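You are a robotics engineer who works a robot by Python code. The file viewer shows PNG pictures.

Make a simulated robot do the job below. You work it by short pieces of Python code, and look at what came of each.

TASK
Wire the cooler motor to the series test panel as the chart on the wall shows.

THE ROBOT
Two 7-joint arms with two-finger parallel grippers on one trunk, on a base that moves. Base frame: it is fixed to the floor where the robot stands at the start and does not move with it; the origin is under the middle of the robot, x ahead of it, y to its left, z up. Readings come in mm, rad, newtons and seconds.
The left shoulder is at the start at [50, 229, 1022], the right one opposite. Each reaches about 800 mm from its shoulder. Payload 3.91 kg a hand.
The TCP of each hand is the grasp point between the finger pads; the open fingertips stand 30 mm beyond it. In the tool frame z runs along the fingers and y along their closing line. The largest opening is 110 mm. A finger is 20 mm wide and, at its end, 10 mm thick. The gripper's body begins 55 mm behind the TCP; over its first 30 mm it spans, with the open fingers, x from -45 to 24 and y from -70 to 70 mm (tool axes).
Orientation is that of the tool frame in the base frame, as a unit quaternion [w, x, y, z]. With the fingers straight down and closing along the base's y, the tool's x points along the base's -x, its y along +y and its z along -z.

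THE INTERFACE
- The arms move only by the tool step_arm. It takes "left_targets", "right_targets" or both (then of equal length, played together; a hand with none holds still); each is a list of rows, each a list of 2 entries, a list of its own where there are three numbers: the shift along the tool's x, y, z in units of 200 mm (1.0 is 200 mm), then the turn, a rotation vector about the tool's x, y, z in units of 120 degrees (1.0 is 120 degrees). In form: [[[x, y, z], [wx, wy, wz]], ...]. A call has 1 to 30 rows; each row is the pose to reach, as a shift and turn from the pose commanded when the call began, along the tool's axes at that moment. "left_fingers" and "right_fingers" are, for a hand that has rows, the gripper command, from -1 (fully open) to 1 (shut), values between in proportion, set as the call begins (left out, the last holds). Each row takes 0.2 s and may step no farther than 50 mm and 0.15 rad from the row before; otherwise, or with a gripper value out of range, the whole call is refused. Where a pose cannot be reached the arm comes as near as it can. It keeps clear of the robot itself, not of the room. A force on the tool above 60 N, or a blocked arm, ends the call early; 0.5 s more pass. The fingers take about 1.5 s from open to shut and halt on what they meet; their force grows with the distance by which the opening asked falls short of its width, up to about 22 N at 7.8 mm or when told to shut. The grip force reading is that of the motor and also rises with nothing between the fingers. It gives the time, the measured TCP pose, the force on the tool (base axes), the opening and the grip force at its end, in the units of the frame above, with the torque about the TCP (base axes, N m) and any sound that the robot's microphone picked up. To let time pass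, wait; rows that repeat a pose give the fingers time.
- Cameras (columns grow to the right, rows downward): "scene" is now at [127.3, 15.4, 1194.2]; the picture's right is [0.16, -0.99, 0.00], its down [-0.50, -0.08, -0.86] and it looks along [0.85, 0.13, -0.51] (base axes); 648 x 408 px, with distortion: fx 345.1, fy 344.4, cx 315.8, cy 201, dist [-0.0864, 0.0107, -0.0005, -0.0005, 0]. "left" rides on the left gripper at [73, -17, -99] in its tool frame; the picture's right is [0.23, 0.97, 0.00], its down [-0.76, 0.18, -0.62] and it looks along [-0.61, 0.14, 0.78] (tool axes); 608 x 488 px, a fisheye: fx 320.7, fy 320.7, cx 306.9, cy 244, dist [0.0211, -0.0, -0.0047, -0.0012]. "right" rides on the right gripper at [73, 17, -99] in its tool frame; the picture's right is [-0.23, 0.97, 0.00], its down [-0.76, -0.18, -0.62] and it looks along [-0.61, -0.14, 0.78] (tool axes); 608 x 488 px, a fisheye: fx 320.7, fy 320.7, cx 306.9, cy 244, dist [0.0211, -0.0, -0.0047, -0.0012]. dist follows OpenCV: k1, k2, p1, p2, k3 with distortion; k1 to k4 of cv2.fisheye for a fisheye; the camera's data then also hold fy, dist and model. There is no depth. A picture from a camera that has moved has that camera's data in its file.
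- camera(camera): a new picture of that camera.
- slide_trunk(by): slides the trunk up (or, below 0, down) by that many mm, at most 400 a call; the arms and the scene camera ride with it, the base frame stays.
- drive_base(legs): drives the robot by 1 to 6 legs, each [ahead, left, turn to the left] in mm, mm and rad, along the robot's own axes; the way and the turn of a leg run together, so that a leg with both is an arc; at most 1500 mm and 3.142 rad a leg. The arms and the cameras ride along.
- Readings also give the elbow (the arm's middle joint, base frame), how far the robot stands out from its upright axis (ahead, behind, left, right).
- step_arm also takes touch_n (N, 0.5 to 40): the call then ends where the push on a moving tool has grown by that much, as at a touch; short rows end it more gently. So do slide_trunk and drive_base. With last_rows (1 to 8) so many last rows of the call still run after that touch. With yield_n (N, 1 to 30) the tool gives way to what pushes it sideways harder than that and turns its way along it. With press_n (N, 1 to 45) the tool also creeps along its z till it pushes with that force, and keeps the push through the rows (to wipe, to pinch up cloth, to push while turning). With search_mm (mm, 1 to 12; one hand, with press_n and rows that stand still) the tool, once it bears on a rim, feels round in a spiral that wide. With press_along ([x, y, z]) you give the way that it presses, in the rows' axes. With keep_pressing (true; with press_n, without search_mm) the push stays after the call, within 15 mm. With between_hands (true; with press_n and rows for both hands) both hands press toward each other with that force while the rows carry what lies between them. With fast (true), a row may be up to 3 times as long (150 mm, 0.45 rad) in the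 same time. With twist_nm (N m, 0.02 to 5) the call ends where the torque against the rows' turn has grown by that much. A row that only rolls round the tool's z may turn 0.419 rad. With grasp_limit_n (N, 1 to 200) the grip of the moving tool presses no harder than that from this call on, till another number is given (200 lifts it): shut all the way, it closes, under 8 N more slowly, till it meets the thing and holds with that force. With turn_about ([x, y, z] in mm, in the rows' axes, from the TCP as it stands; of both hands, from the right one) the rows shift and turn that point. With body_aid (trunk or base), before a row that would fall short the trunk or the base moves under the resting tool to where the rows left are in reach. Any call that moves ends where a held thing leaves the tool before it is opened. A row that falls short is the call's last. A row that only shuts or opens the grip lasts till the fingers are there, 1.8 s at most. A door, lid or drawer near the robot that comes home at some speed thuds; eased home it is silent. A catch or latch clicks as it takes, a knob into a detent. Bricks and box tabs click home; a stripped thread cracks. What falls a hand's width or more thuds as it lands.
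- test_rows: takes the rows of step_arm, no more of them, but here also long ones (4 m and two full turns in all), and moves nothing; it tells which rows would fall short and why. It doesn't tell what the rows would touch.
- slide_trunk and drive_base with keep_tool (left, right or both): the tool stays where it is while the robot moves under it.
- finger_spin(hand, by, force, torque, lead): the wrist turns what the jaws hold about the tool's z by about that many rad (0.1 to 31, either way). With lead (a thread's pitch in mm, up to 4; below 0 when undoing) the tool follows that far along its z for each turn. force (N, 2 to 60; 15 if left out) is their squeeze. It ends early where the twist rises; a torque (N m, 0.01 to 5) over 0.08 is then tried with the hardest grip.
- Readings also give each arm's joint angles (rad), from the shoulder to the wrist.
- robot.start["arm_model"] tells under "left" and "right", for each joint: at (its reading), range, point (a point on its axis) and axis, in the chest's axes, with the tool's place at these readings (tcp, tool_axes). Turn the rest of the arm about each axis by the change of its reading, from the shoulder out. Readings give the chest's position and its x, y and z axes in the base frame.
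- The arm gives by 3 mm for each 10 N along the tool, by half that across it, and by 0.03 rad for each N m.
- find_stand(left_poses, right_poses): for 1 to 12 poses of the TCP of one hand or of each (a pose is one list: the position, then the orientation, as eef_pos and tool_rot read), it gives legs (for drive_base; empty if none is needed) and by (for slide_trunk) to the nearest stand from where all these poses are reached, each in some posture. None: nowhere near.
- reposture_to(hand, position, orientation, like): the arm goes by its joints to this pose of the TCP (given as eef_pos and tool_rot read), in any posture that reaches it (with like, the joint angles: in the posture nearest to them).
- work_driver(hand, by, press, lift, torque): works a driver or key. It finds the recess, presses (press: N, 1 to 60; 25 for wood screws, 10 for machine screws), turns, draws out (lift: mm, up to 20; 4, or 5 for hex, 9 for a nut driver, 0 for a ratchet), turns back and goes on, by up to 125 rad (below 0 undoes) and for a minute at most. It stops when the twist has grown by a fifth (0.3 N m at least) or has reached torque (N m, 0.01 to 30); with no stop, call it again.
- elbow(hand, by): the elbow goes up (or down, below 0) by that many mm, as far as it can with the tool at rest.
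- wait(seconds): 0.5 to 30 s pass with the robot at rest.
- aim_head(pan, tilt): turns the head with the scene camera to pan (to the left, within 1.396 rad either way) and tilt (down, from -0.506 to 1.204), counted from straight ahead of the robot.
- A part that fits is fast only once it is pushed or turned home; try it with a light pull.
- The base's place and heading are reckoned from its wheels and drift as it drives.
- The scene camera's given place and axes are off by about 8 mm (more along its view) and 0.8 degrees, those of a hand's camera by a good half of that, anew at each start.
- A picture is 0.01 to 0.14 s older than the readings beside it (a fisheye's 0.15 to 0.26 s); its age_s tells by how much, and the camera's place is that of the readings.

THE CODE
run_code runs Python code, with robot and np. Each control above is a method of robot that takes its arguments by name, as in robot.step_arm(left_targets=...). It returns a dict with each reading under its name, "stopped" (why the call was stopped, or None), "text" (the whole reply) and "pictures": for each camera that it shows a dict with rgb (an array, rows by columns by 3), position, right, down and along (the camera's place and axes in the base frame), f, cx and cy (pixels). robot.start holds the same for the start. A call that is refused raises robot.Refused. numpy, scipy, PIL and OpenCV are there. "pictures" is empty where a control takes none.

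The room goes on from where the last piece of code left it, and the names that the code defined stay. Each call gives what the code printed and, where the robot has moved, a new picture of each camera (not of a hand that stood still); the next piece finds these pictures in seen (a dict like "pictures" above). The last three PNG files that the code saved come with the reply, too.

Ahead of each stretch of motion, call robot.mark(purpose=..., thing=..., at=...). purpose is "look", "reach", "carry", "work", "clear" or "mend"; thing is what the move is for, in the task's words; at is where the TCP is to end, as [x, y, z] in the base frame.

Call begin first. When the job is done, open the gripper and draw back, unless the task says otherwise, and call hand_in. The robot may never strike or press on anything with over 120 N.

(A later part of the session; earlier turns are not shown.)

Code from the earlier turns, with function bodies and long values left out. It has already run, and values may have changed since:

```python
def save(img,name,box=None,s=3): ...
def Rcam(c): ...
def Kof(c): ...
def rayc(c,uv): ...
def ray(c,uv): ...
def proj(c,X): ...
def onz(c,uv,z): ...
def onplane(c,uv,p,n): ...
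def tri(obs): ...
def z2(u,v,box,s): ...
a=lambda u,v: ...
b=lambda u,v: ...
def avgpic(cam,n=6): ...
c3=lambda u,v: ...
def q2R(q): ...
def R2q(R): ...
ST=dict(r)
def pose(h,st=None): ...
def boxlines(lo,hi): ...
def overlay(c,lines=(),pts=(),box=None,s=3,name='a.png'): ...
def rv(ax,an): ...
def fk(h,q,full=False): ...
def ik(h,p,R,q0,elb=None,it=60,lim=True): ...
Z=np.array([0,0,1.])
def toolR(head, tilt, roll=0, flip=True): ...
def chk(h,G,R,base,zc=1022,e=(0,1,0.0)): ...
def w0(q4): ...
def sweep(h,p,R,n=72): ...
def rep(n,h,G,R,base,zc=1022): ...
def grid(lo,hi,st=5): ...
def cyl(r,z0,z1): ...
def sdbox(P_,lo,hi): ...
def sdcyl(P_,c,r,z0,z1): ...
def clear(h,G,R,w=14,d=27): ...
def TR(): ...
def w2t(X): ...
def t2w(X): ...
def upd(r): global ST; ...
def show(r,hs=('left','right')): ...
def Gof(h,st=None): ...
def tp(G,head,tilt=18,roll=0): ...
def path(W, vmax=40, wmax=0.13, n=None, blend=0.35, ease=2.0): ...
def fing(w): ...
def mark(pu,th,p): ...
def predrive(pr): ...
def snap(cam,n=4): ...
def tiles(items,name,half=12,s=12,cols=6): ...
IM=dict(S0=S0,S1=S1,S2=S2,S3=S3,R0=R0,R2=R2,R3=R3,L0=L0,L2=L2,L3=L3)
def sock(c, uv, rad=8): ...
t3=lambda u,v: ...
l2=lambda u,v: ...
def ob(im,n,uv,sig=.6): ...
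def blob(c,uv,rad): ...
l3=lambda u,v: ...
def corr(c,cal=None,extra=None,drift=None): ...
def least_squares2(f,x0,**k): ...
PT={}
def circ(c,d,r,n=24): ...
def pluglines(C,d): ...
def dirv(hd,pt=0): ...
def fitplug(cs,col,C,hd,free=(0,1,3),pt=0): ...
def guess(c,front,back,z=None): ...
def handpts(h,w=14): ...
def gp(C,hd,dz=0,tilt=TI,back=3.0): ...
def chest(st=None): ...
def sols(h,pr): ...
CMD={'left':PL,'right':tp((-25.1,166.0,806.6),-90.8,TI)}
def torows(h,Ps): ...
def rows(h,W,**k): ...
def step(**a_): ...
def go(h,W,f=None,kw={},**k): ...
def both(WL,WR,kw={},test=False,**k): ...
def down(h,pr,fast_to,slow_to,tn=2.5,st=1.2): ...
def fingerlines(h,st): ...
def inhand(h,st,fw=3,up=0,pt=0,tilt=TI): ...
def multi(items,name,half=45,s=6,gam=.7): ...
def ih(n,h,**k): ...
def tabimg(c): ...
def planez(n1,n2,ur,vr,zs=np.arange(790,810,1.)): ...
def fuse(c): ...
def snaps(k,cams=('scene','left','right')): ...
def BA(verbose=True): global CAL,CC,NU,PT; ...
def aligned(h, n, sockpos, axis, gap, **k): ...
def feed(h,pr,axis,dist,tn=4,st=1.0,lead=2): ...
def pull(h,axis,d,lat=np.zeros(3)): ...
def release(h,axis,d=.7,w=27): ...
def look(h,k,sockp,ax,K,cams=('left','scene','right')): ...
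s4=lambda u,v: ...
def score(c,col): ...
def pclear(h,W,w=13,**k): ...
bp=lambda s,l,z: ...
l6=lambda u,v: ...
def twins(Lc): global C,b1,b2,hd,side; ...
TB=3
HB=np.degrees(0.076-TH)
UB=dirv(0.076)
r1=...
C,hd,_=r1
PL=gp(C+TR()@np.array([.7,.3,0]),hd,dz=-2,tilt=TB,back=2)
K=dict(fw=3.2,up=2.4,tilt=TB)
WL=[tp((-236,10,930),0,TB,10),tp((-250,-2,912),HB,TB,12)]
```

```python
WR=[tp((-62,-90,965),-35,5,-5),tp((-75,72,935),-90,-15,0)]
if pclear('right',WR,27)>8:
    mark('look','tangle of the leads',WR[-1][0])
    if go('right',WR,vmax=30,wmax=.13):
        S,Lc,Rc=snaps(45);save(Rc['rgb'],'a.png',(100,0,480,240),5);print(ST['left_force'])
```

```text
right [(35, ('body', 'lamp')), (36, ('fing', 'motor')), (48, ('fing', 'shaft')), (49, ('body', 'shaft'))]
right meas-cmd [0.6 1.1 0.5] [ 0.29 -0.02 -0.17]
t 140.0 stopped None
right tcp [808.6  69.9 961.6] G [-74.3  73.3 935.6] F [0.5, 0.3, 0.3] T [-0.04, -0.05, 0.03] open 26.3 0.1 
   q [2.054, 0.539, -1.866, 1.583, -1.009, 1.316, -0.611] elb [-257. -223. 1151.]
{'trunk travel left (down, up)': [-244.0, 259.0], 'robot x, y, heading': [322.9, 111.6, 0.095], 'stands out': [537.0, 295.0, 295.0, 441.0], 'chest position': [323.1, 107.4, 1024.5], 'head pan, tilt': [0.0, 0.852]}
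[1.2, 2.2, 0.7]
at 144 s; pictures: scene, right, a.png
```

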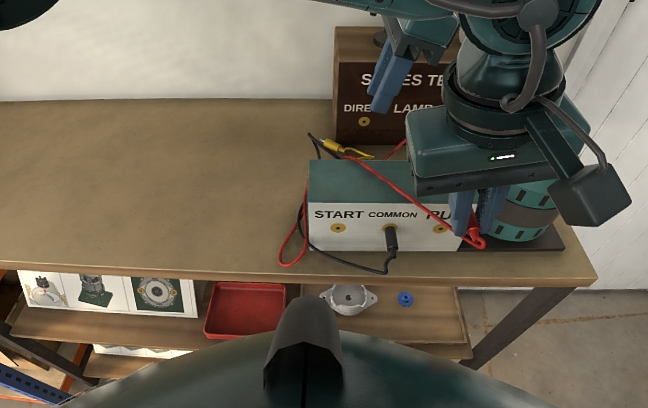

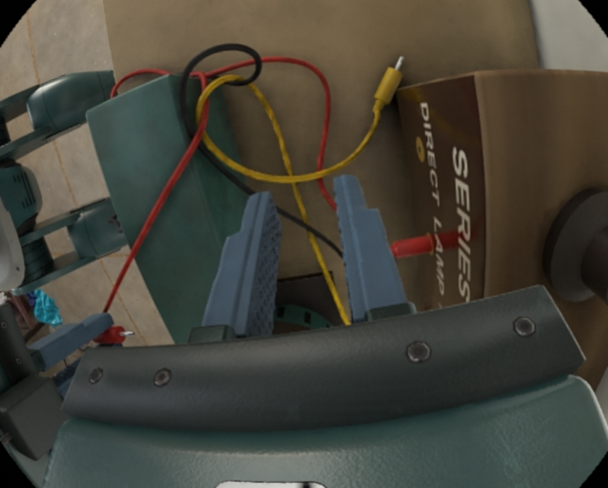

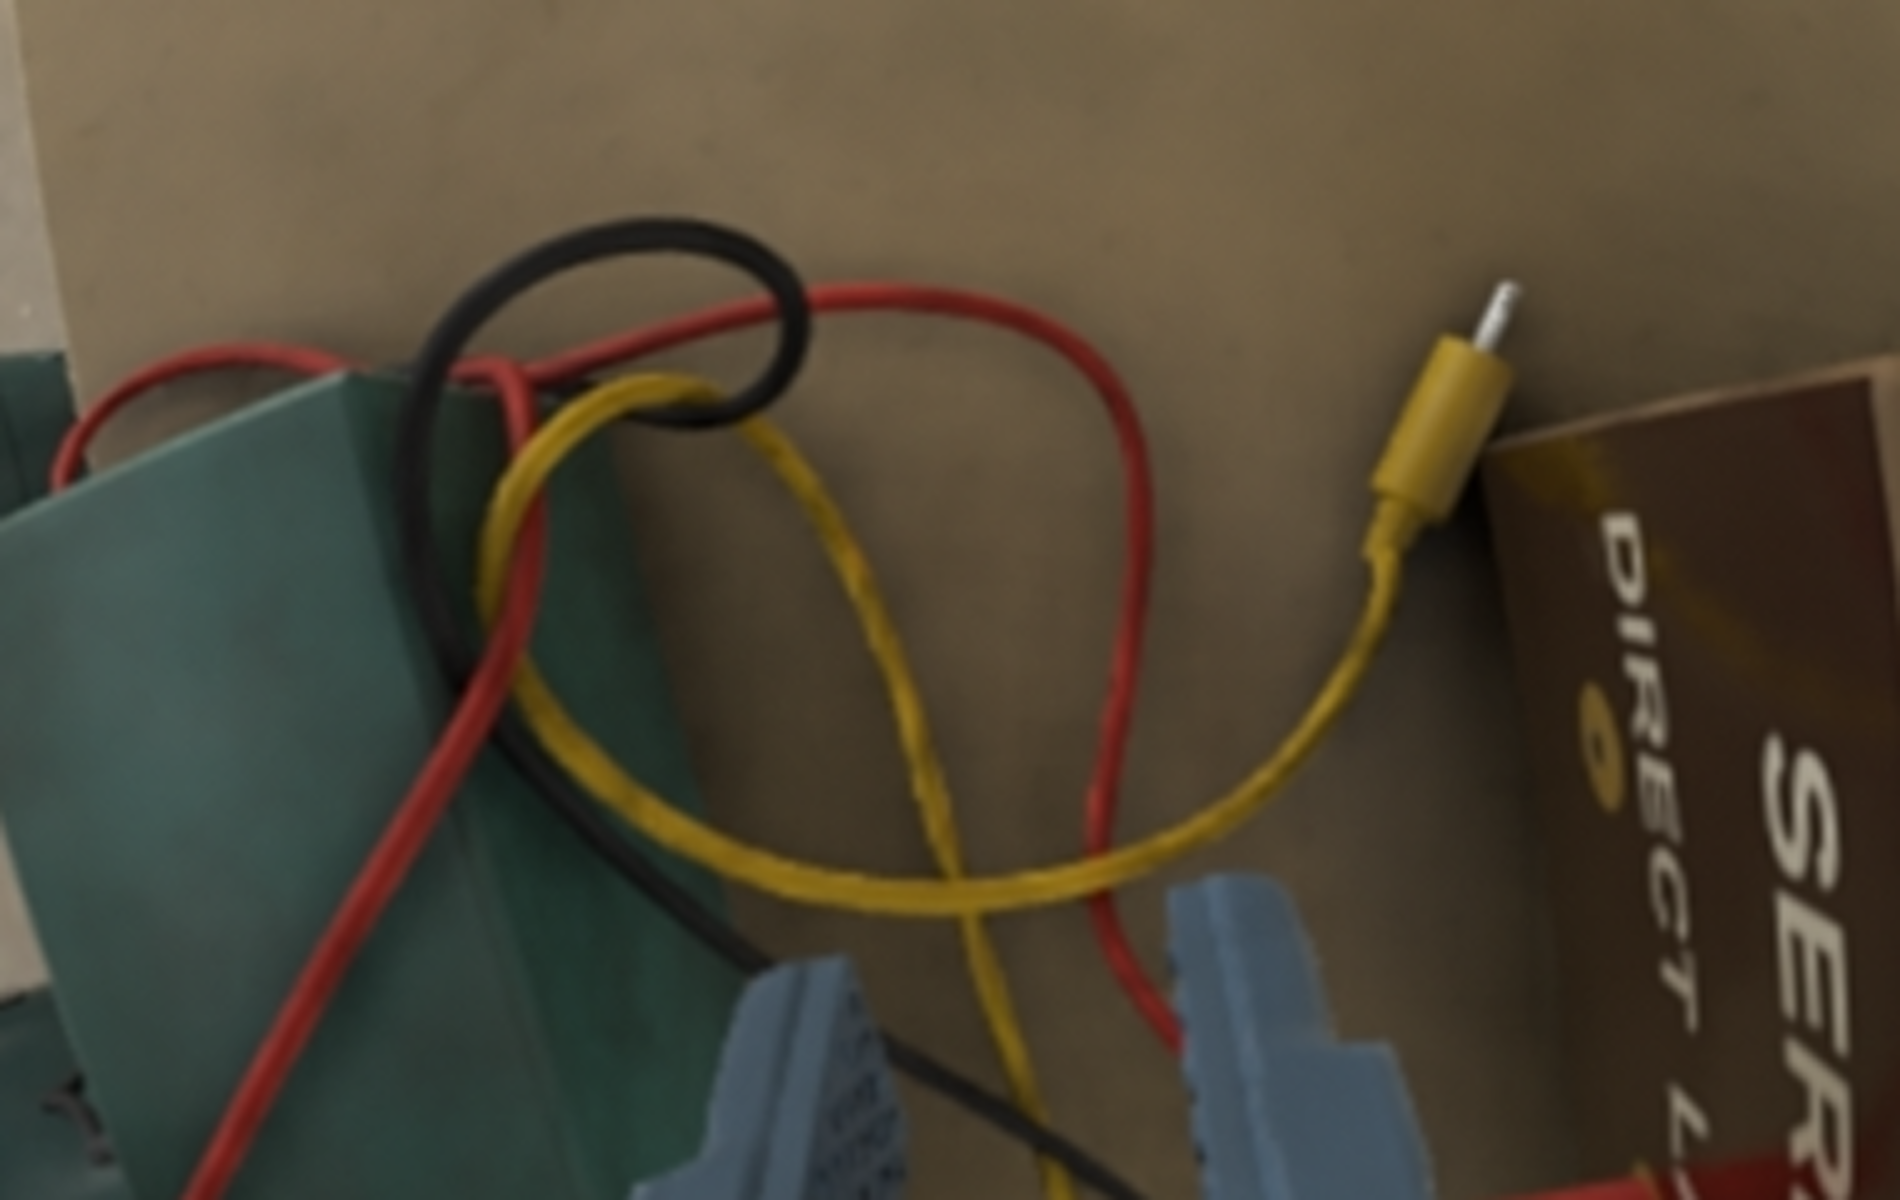

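```python
WL=[tp((-250,-18,985),-22,TB,12)]
mark('carry','red lead to RUN',WL[-1][0])
if go('left',WL,kw=dict(touch_n=7),vmax=6,ease=1):
    S,Lc,Rc=snaps(46);save(Rc['rgb'],'a.png',(60,0,480,340),4);multi([ih(n,'left',**K) for n in('L42','L46')],'c.png',52)
```

```text
left meas-cmd [-0.9  3.3  0. ] [-0.1  -0.04 -0.  ]
t 148.6 stopped None
left tcp [ 640.3  -20.7 1011.4] G [-250.9  -14.7  985. ] F [2.9, 2.3, -1.8] T [0.06, -0.07, -0.08] open 11.6 21.9 
   q [1.99, -0.096, -1.405, 1.539, -1.154, 1.478, -1.824] elb [-226.  328. 1152.]
{'trunk travel left (down, up)': [-244.0, 259.0], 'robot x, y, heading': [322.9, 111.6, 0.095], 'stands out': [537.0, 295.0, 295.0, 441.0], 'chest position': [323.1, 107.3, 1024.5], 'head pan, tilt': [0.0, 0.852]}
at 149 s; pictures: scene, left, a.png, c.png
```

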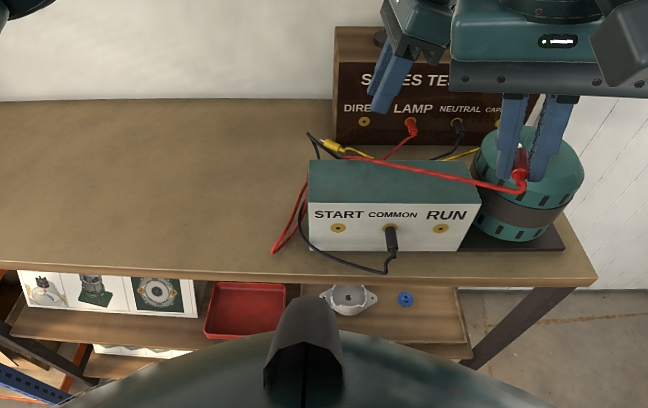

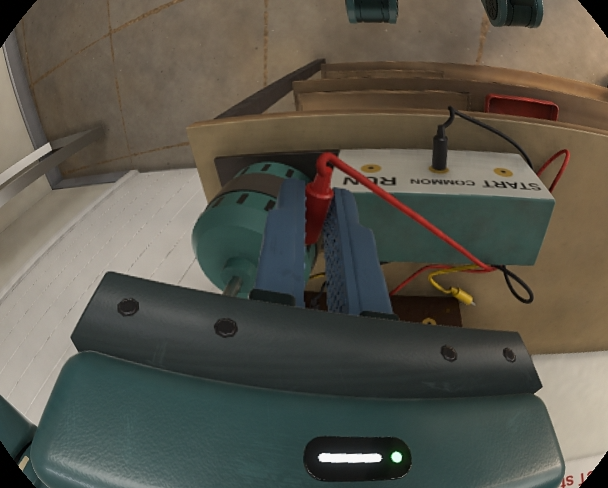

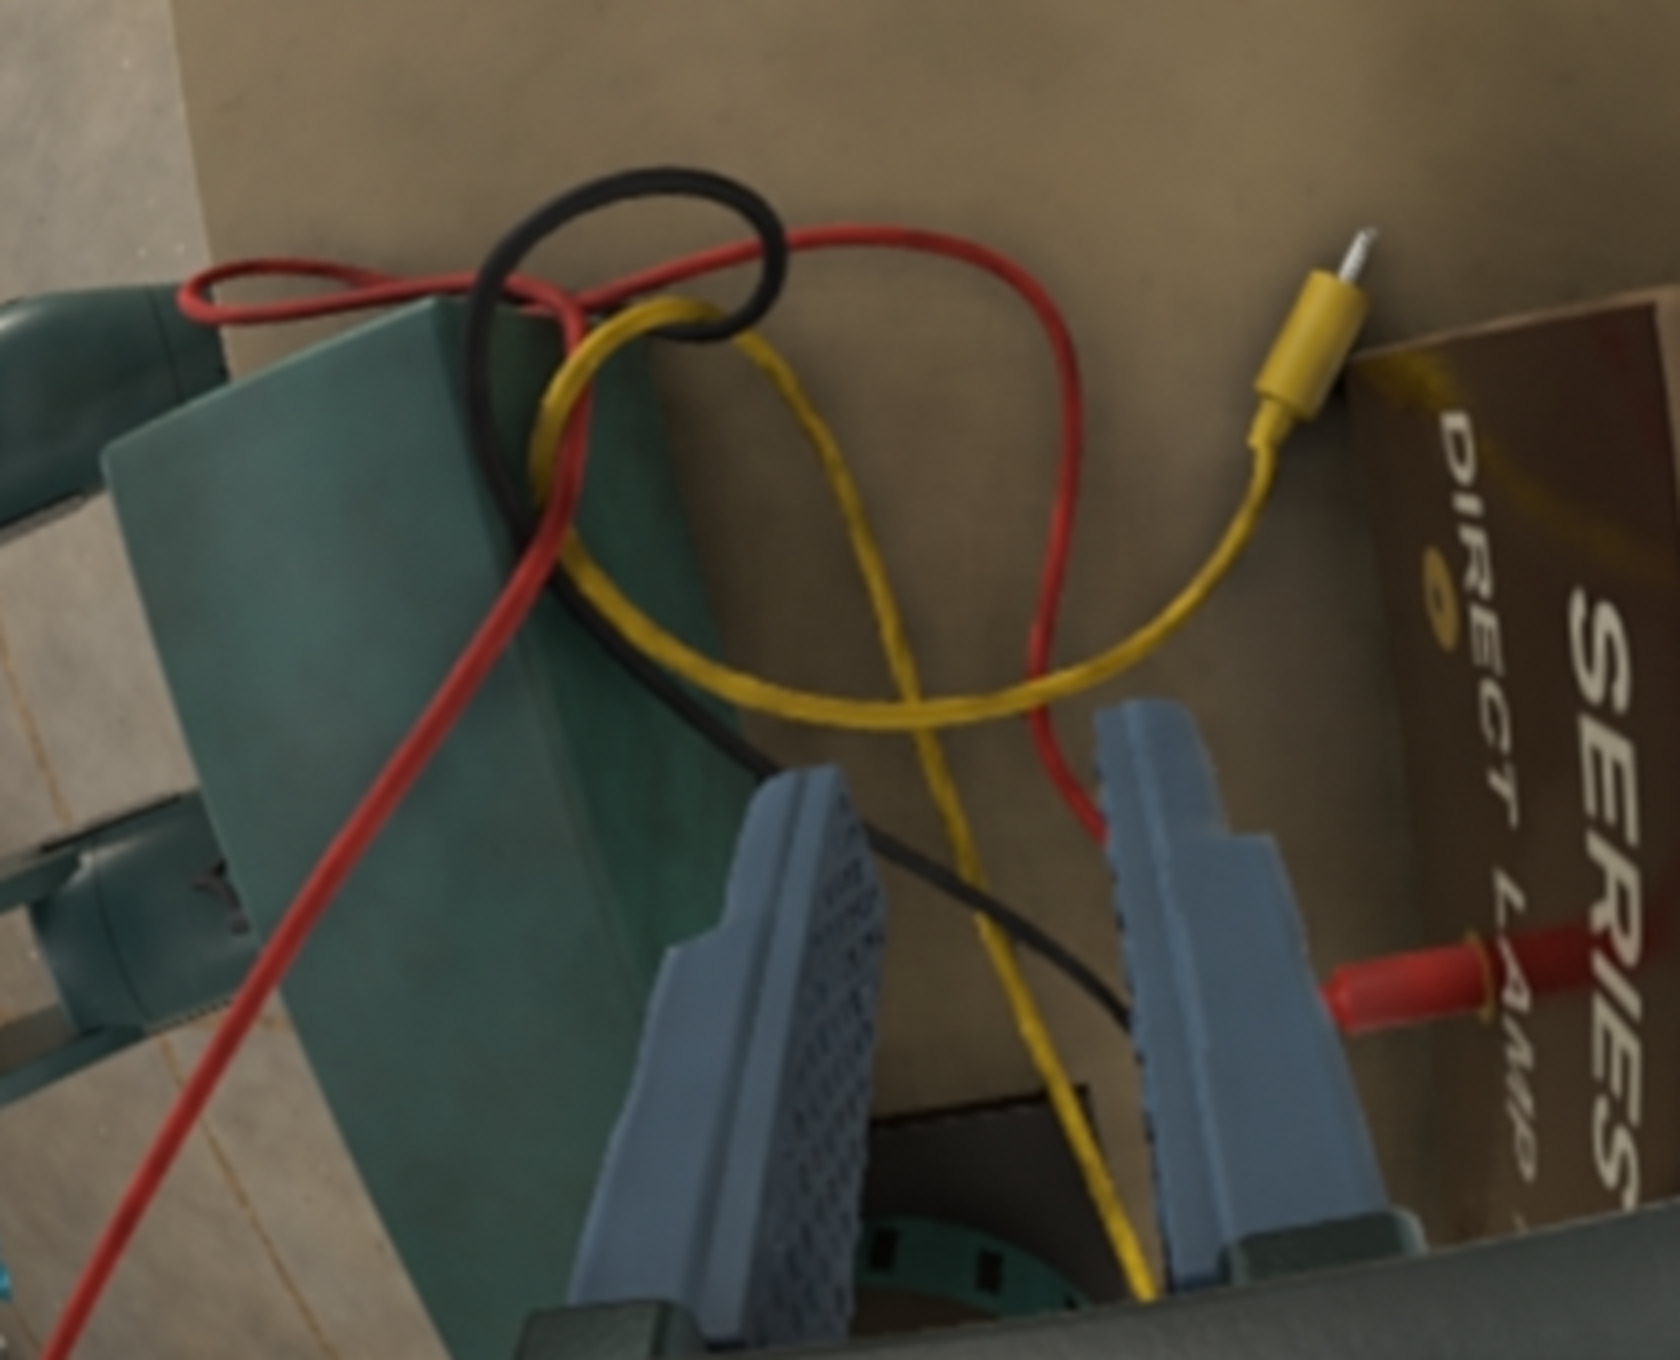

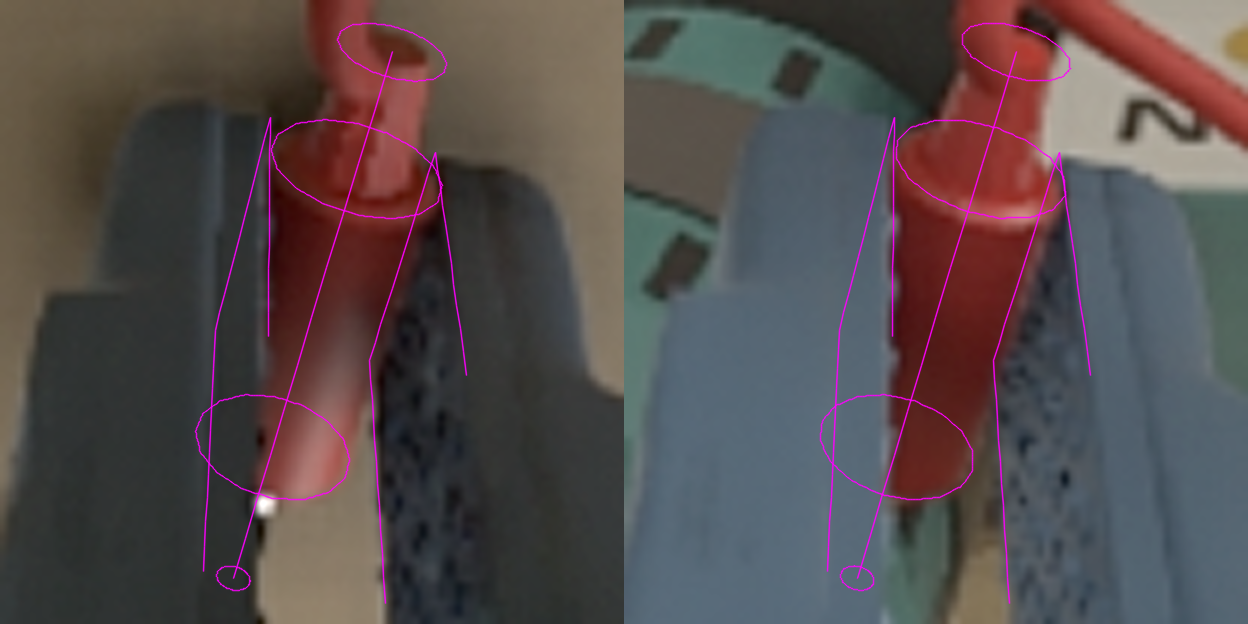

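```python
WL=[tp((-247,-4,920),-22,TB,12),tp((-248,1,872),-15,TB,12),tp((-248.5,0,846),HB,TB-2,12)]
if pclear('left',WL)>5:
  if go('left',WL,kw=dict(touch_n=8),vmax=8,wmax=.07,ease=1):
    K=dict(fw=3.2,up=2.3,pt=2.5,tilt=TB)
    look('left',47,PT['RUN'],UB,K,('left','scene'));save(CC['S47']['rgb'],'a.png',(200,60,560,300),5)
```

```text
left [(24, ('fing', 'box')), (26, ('body', 'box')), (31, ('bump', 'box')), (55, ('body', 'motor'))]
left meas-cmd [-1.   4.2 -0.2] [ 0.23 -0.13  1.68]
t 155.4 stopped stopped in row 19 (left hand): the force on the tool changed by as much as was asked; the commanded pose now lies on the row's line, as far along as the tool got
left tcp [639.2  -1.4 883.2] G [-249.1    4.8  856.8] F [-0.5, -0.2, 1.3] T [-0.02, -0.01, -0.01] open 11.6 22.4 
   q [1.861, -0.047, -1.662, 1.77, -1.367, 1.216, -1.435] elb [-206.  343. 1113.]
{'trunk travel left (down, up)': [-244.0, 259.0], 'robot x, y, heading': [322.9, 111.5, 0.095], 'stands out': [537.0, 295.0, 295.0, 441.0], 'chest position': [323.0, 107.3, 1024.7], 'head pan, tilt': [0.0, 0.852], 'stopped in row 19 (left hand)': "the force on the tool changed by as much as was asked; the commanded pose now lies on the row's line, as far along as the tool got"}
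depth [-8.0, -8.3] F [-0.5 -0.2  1.3]
at 155 s; pictures: scene, left, b.png, c.png, a.png
```

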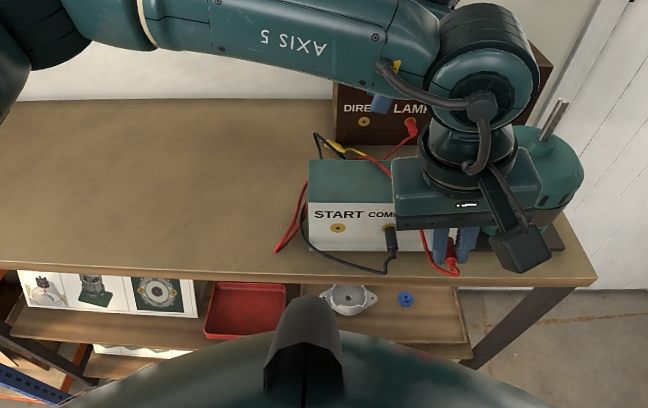

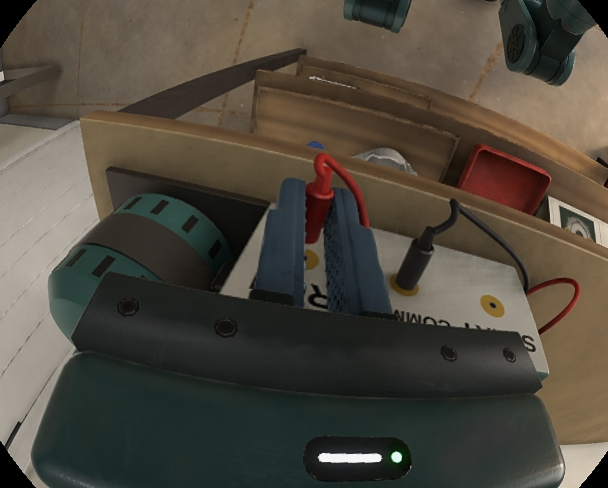

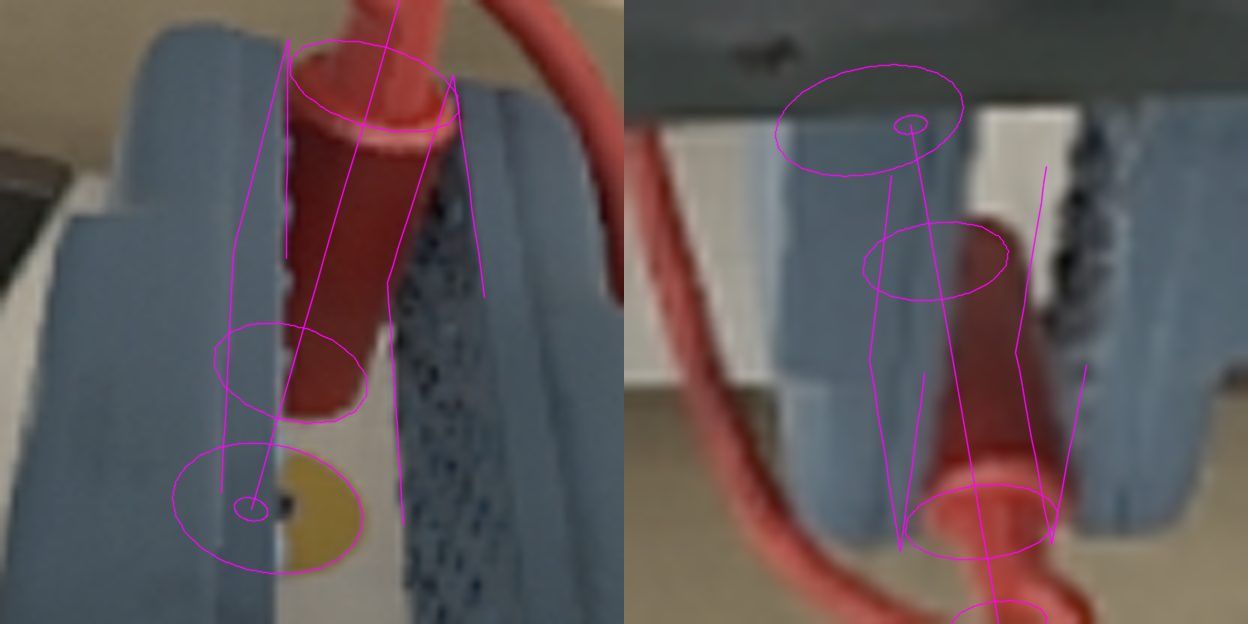

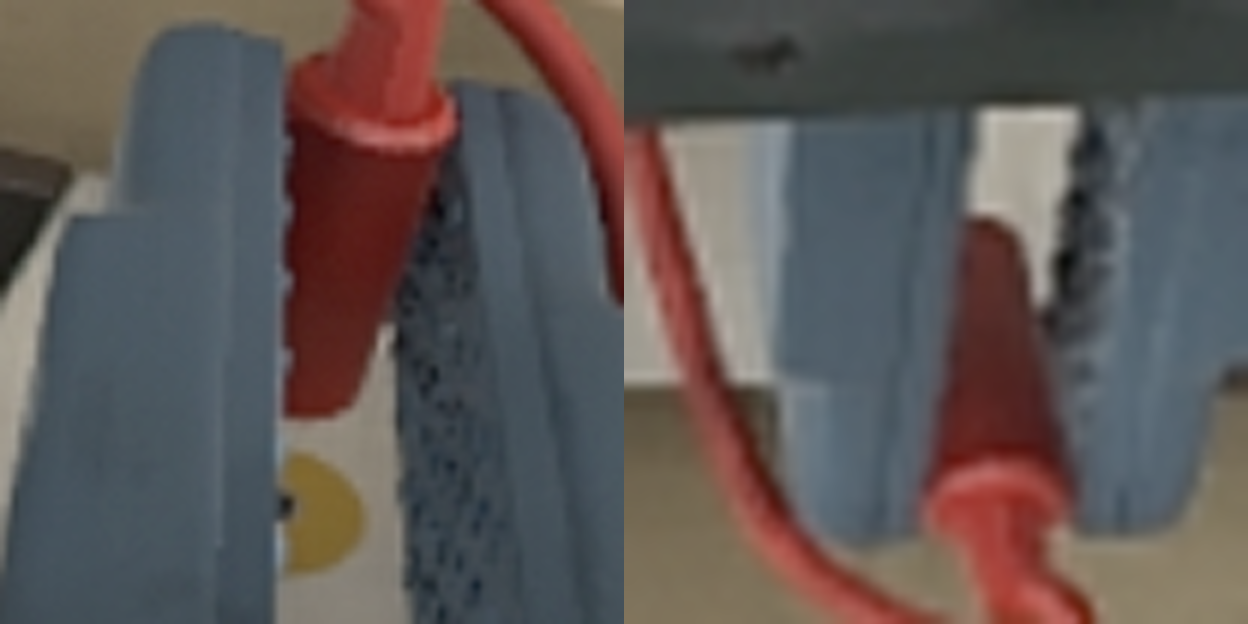

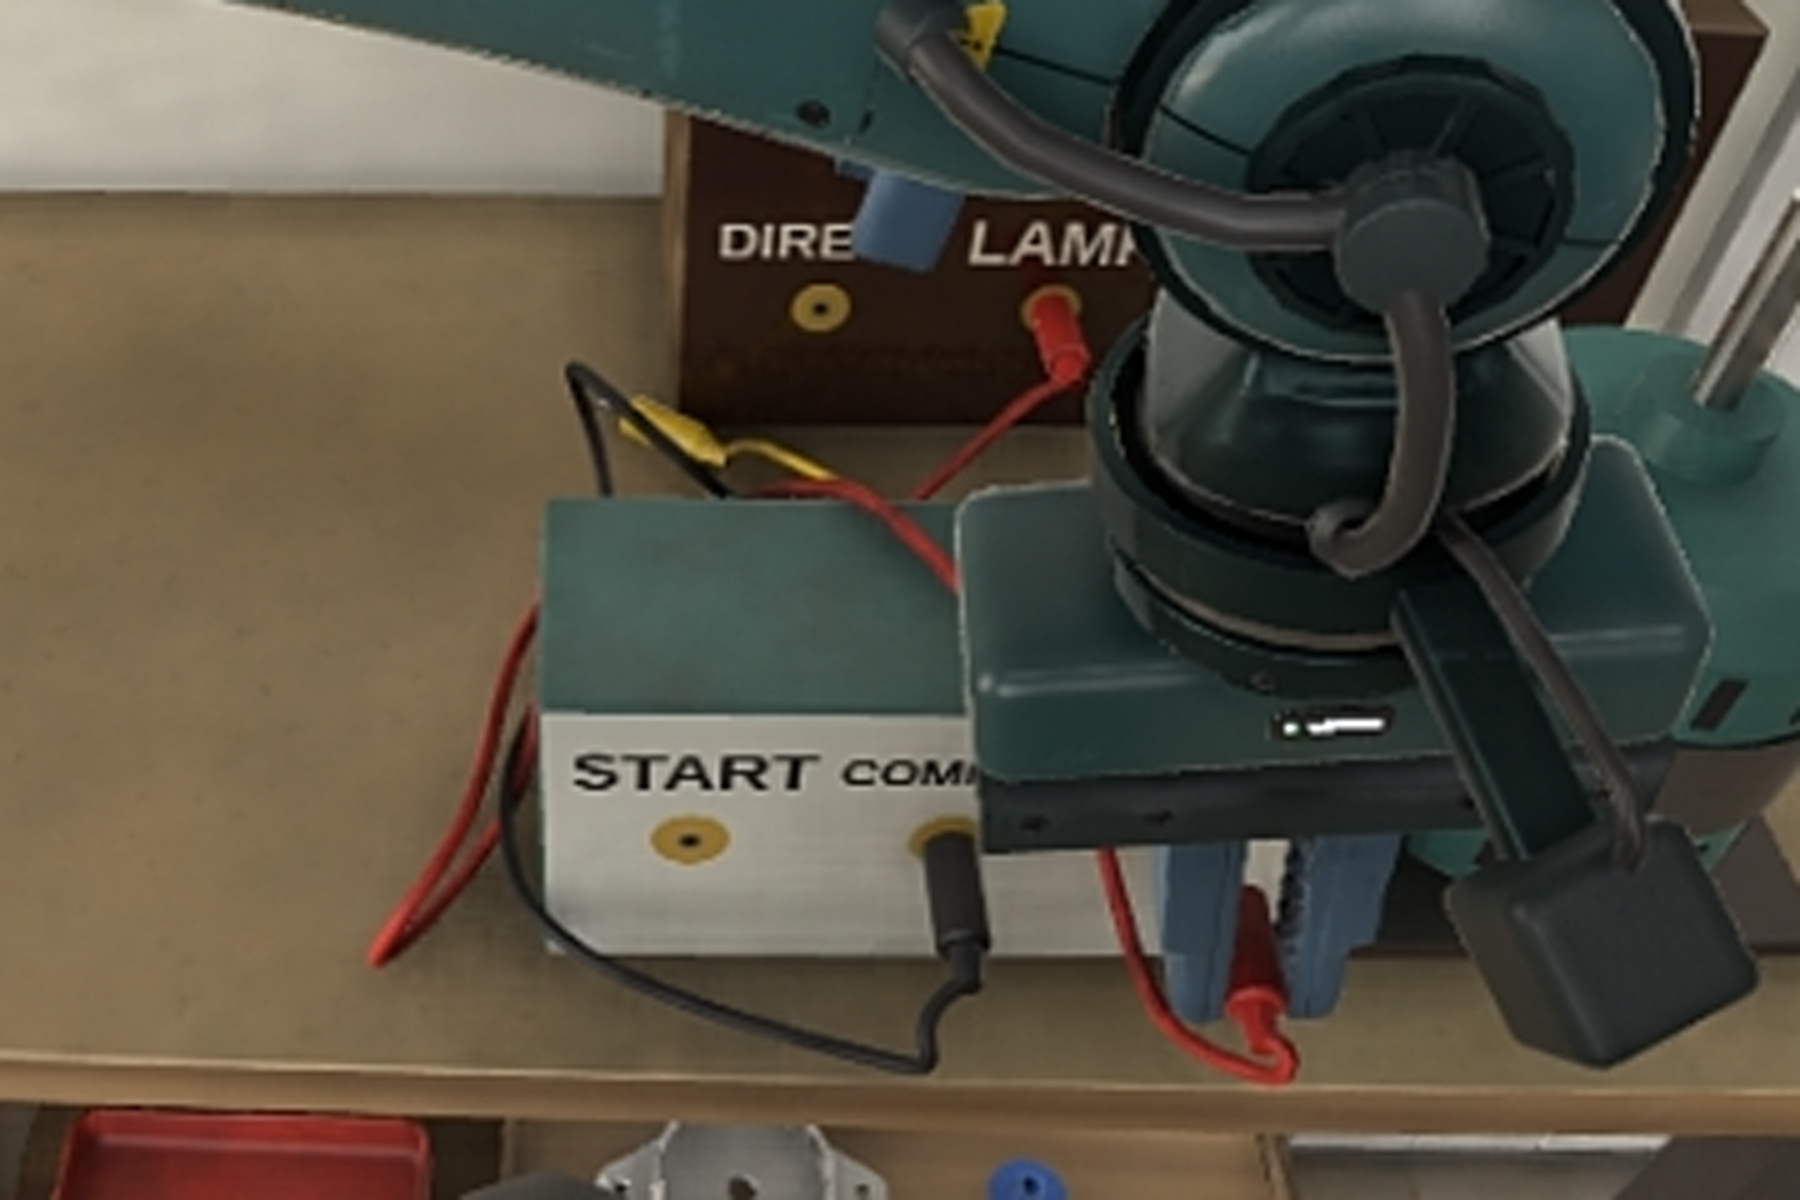

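```python
CMD['left']=pose('left',IM['L47']['st']);K=dict(fw=3.2,up=2.3,pt=0,tilt=TB)
Lc=CC['L47'];uv=sock(Lc,proj(Lc,PT['START']),14);print(TR().T@(onplane(Lc,uv,PT['START'],UB)-PT['START']))
sp=onplane(Lc,proj(Lc,PT['RUN'])+np.array([.2,.3]),PT['RUN'],UB)
pr=aligned('left','L47',sp,UB,2.0,**K)
if go('left',[pr],kw=dict(touch_n=6),n=7,ease=.5):
    look('left',48,sp,UB,K,('left','scene'))
```

```text
[-0.002 -0.141 -0.532]
tip [-216.4    1.   857.8] shift [ 6.1  0.8 -8.5] turn 4.7
left meas-cmd [ 0.7 -0.1  2.2] [-0.1  -0.01 -0.06]
t 157.1 stopped None
left tcp [645.6  -4.  875.7] G [-242.     1.7  849.3] F [2.5, 1.3, 2.8] T [0.09, -0.04, -0.04] open 11.6 22.0 
   q [1.864, -0.058, -1.688, 1.77, -1.403, 1.197, -1.342] elb [-208.  339. 1112.]
{'trunk travel left (down, up)': [-244.0, 259.0], 'robot x, y, heading': [322.9, 111.6, 0.095], 'stands out': [537.0, 295.0, 295.0, 441.0], 'chest position': [323.1, 107.4, 1024.8], 'head pan, tilt': [0.0, 0.852]}
depth [-0.9, -1.3] F [2.6 1.1 2.8]
at 157 s; pictures: scene, left, b.png, c.png
```

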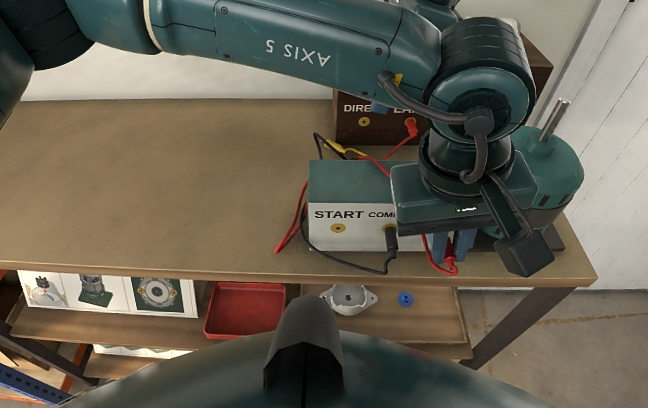

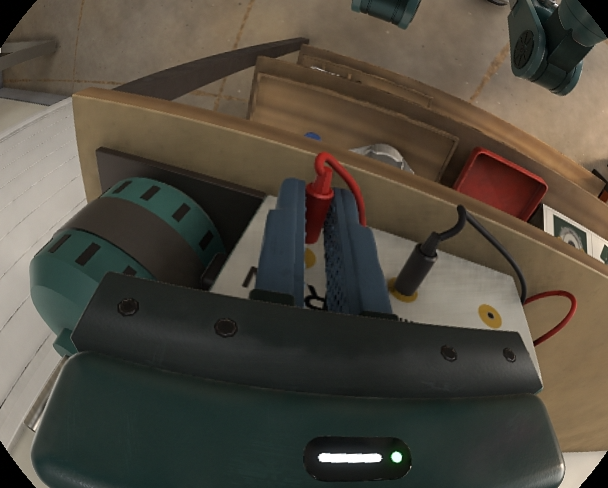

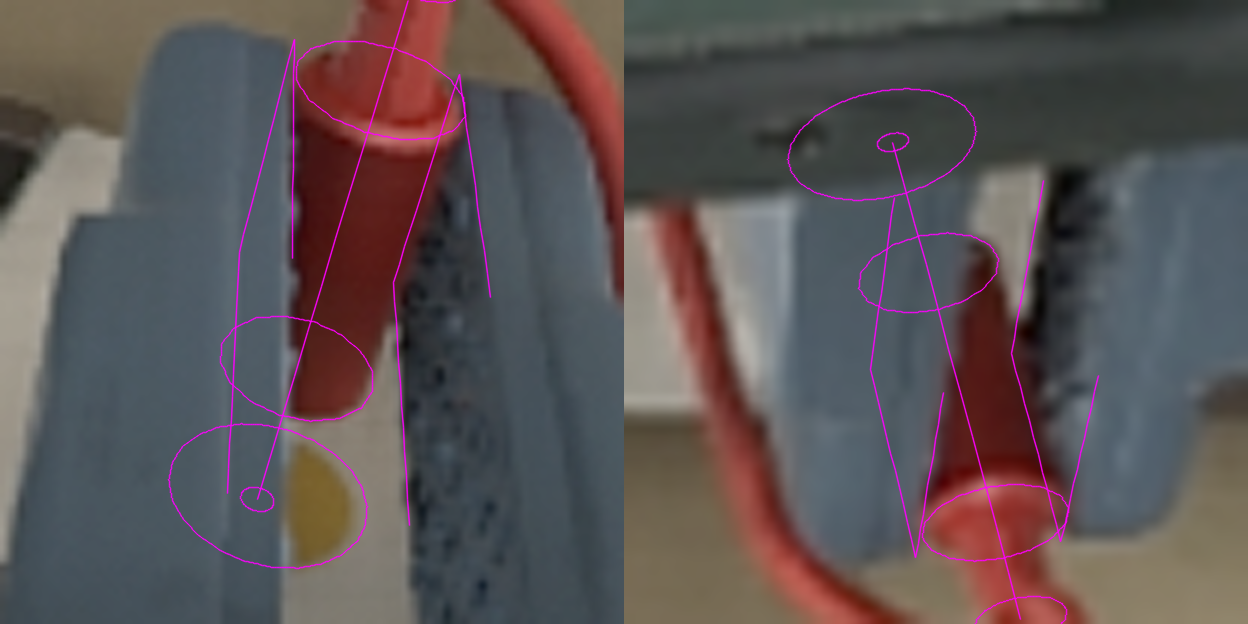

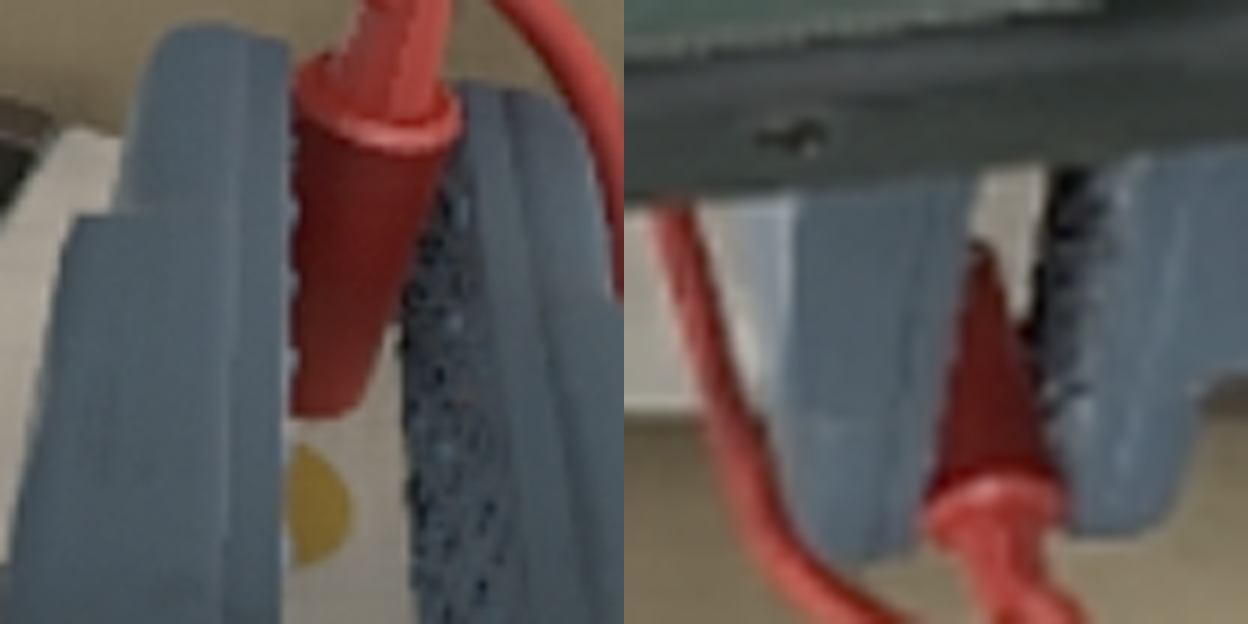

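```python
mark('work','red lead into RUN',CMD['left'][0]+UB*17.5)
r=feed('left',(CMD['left'][0]+Z*.3,CMD['left'][1]),UB,10.8,tn=6.5,st=1.2,lead=0)
look('left',49,sp,UB,K,('left','scene'))
```

```text
left meas-cmd [ 0.1 -0.3  0. ] [ 0.05  0.54 -0.22]
t 159.4 stopped None
left tcp [655.8  -3.4 873.8] G [-232.1    1.4  847.4] F [-2.4, -1.2, -1.7] T [0.0, 0.15, -0.02] open 11.6 22.2 
   q [1.848, -0.051, -1.691, 1.738, -1.396, 1.201, -1.384] elb [-209.  343. 1108.]
{'trunk travel left (down, up)': [-244.0, 259.0], 'robot x, y, heading': [322.9, 111.6, 0.095], 'stands out': [537.0, 295.0, 295.0, 441.0], 'chest position': [322.9, 107.2, 1024.7], 'head pan, tilt': [0.0, 0.852]}
depth [8.8, 8.7] F [-2.5 -1.  -1.7]
at 159 s; pictures: scene, left, b.png, c.png
```

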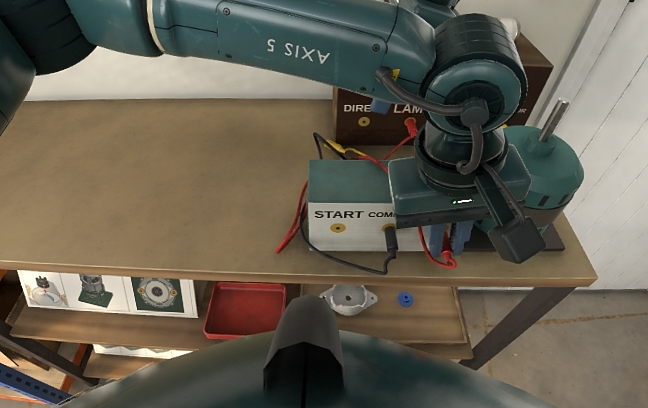

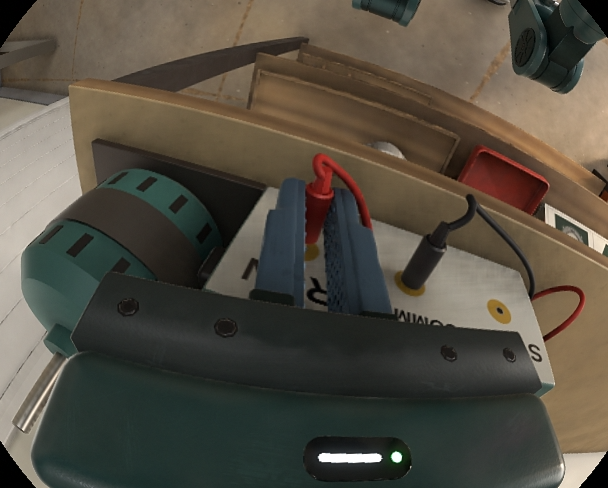

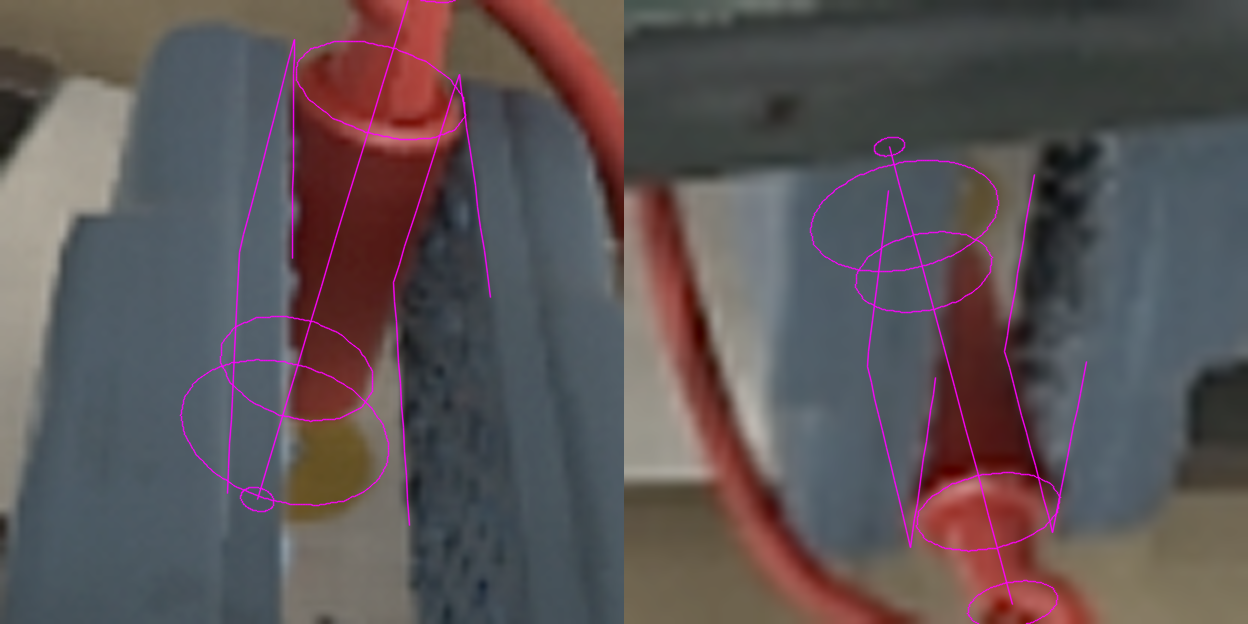

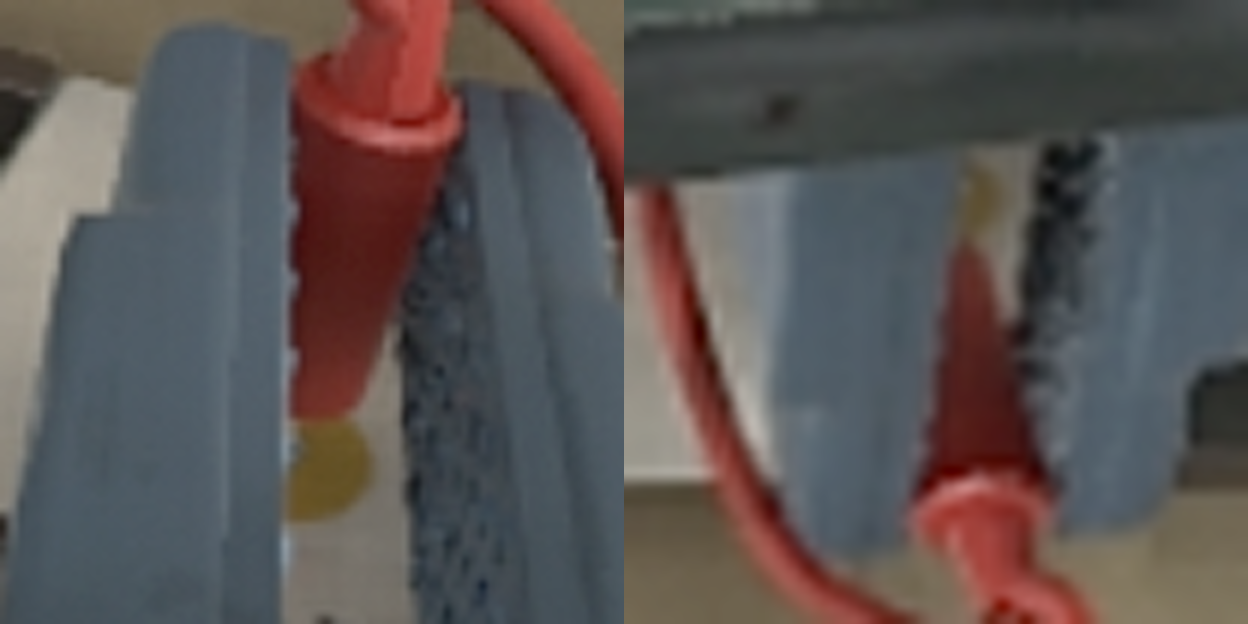

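```python
pr=(CMD['left'][0]+TR()@np.array([0,-.3,-.3]),CMD['left'][1])
r=feed('left',pr,UB,17.6,tn=15,lead=0,st=1.6)
look('left',50,sp,UB,K,('left','scene'))
(Rc,)=snaps(50,('right',));save(Rc['rgb'],'a.png',(60,0,480,340),4)
```

```text
left meas-cmd [0.  0.3 0.4] [ 0.18  0.88 -0.25]
t 162.2 stopped stopped in row 11 (left hand): the force on the tool changed by as much as was asked; the commanded pose now lies on the row's line, as far along as the tool got
left tcp [664.6  -2.4 873.9] G [-223.4    1.7  847.5] F [-2.7, -0.5, -0.7] T [0.02, 0.07, 0.01] open 11.6 22.6 
   q [1.84, -0.052, -1.689, 1.709, -1.388, 1.213, -1.414] elb [-207.  342. 1104.]
{'trunk travel left (down, up)': [-244.0, 259.0], 'robot x, y, heading': [323.1, 111.5, 0.095], 'stands out': [537.0, 295.0, 295.0, 441.0], 'chest position': [323.0, 107.2, 1024.8], 'head pan, tilt': [0.0, 0.852], 'heard': 'snap', 'stopped in row 11 (left hand)': "the force on the tool changed by as much as was asked; the commanded pose now lies on the row's line, as far along as the tool got"}
depth [17.1, 17.4] F [-2.7 -0.3 -0.7]
at 162 s; pictures: scene, left, b.png, c.png, a.png
```

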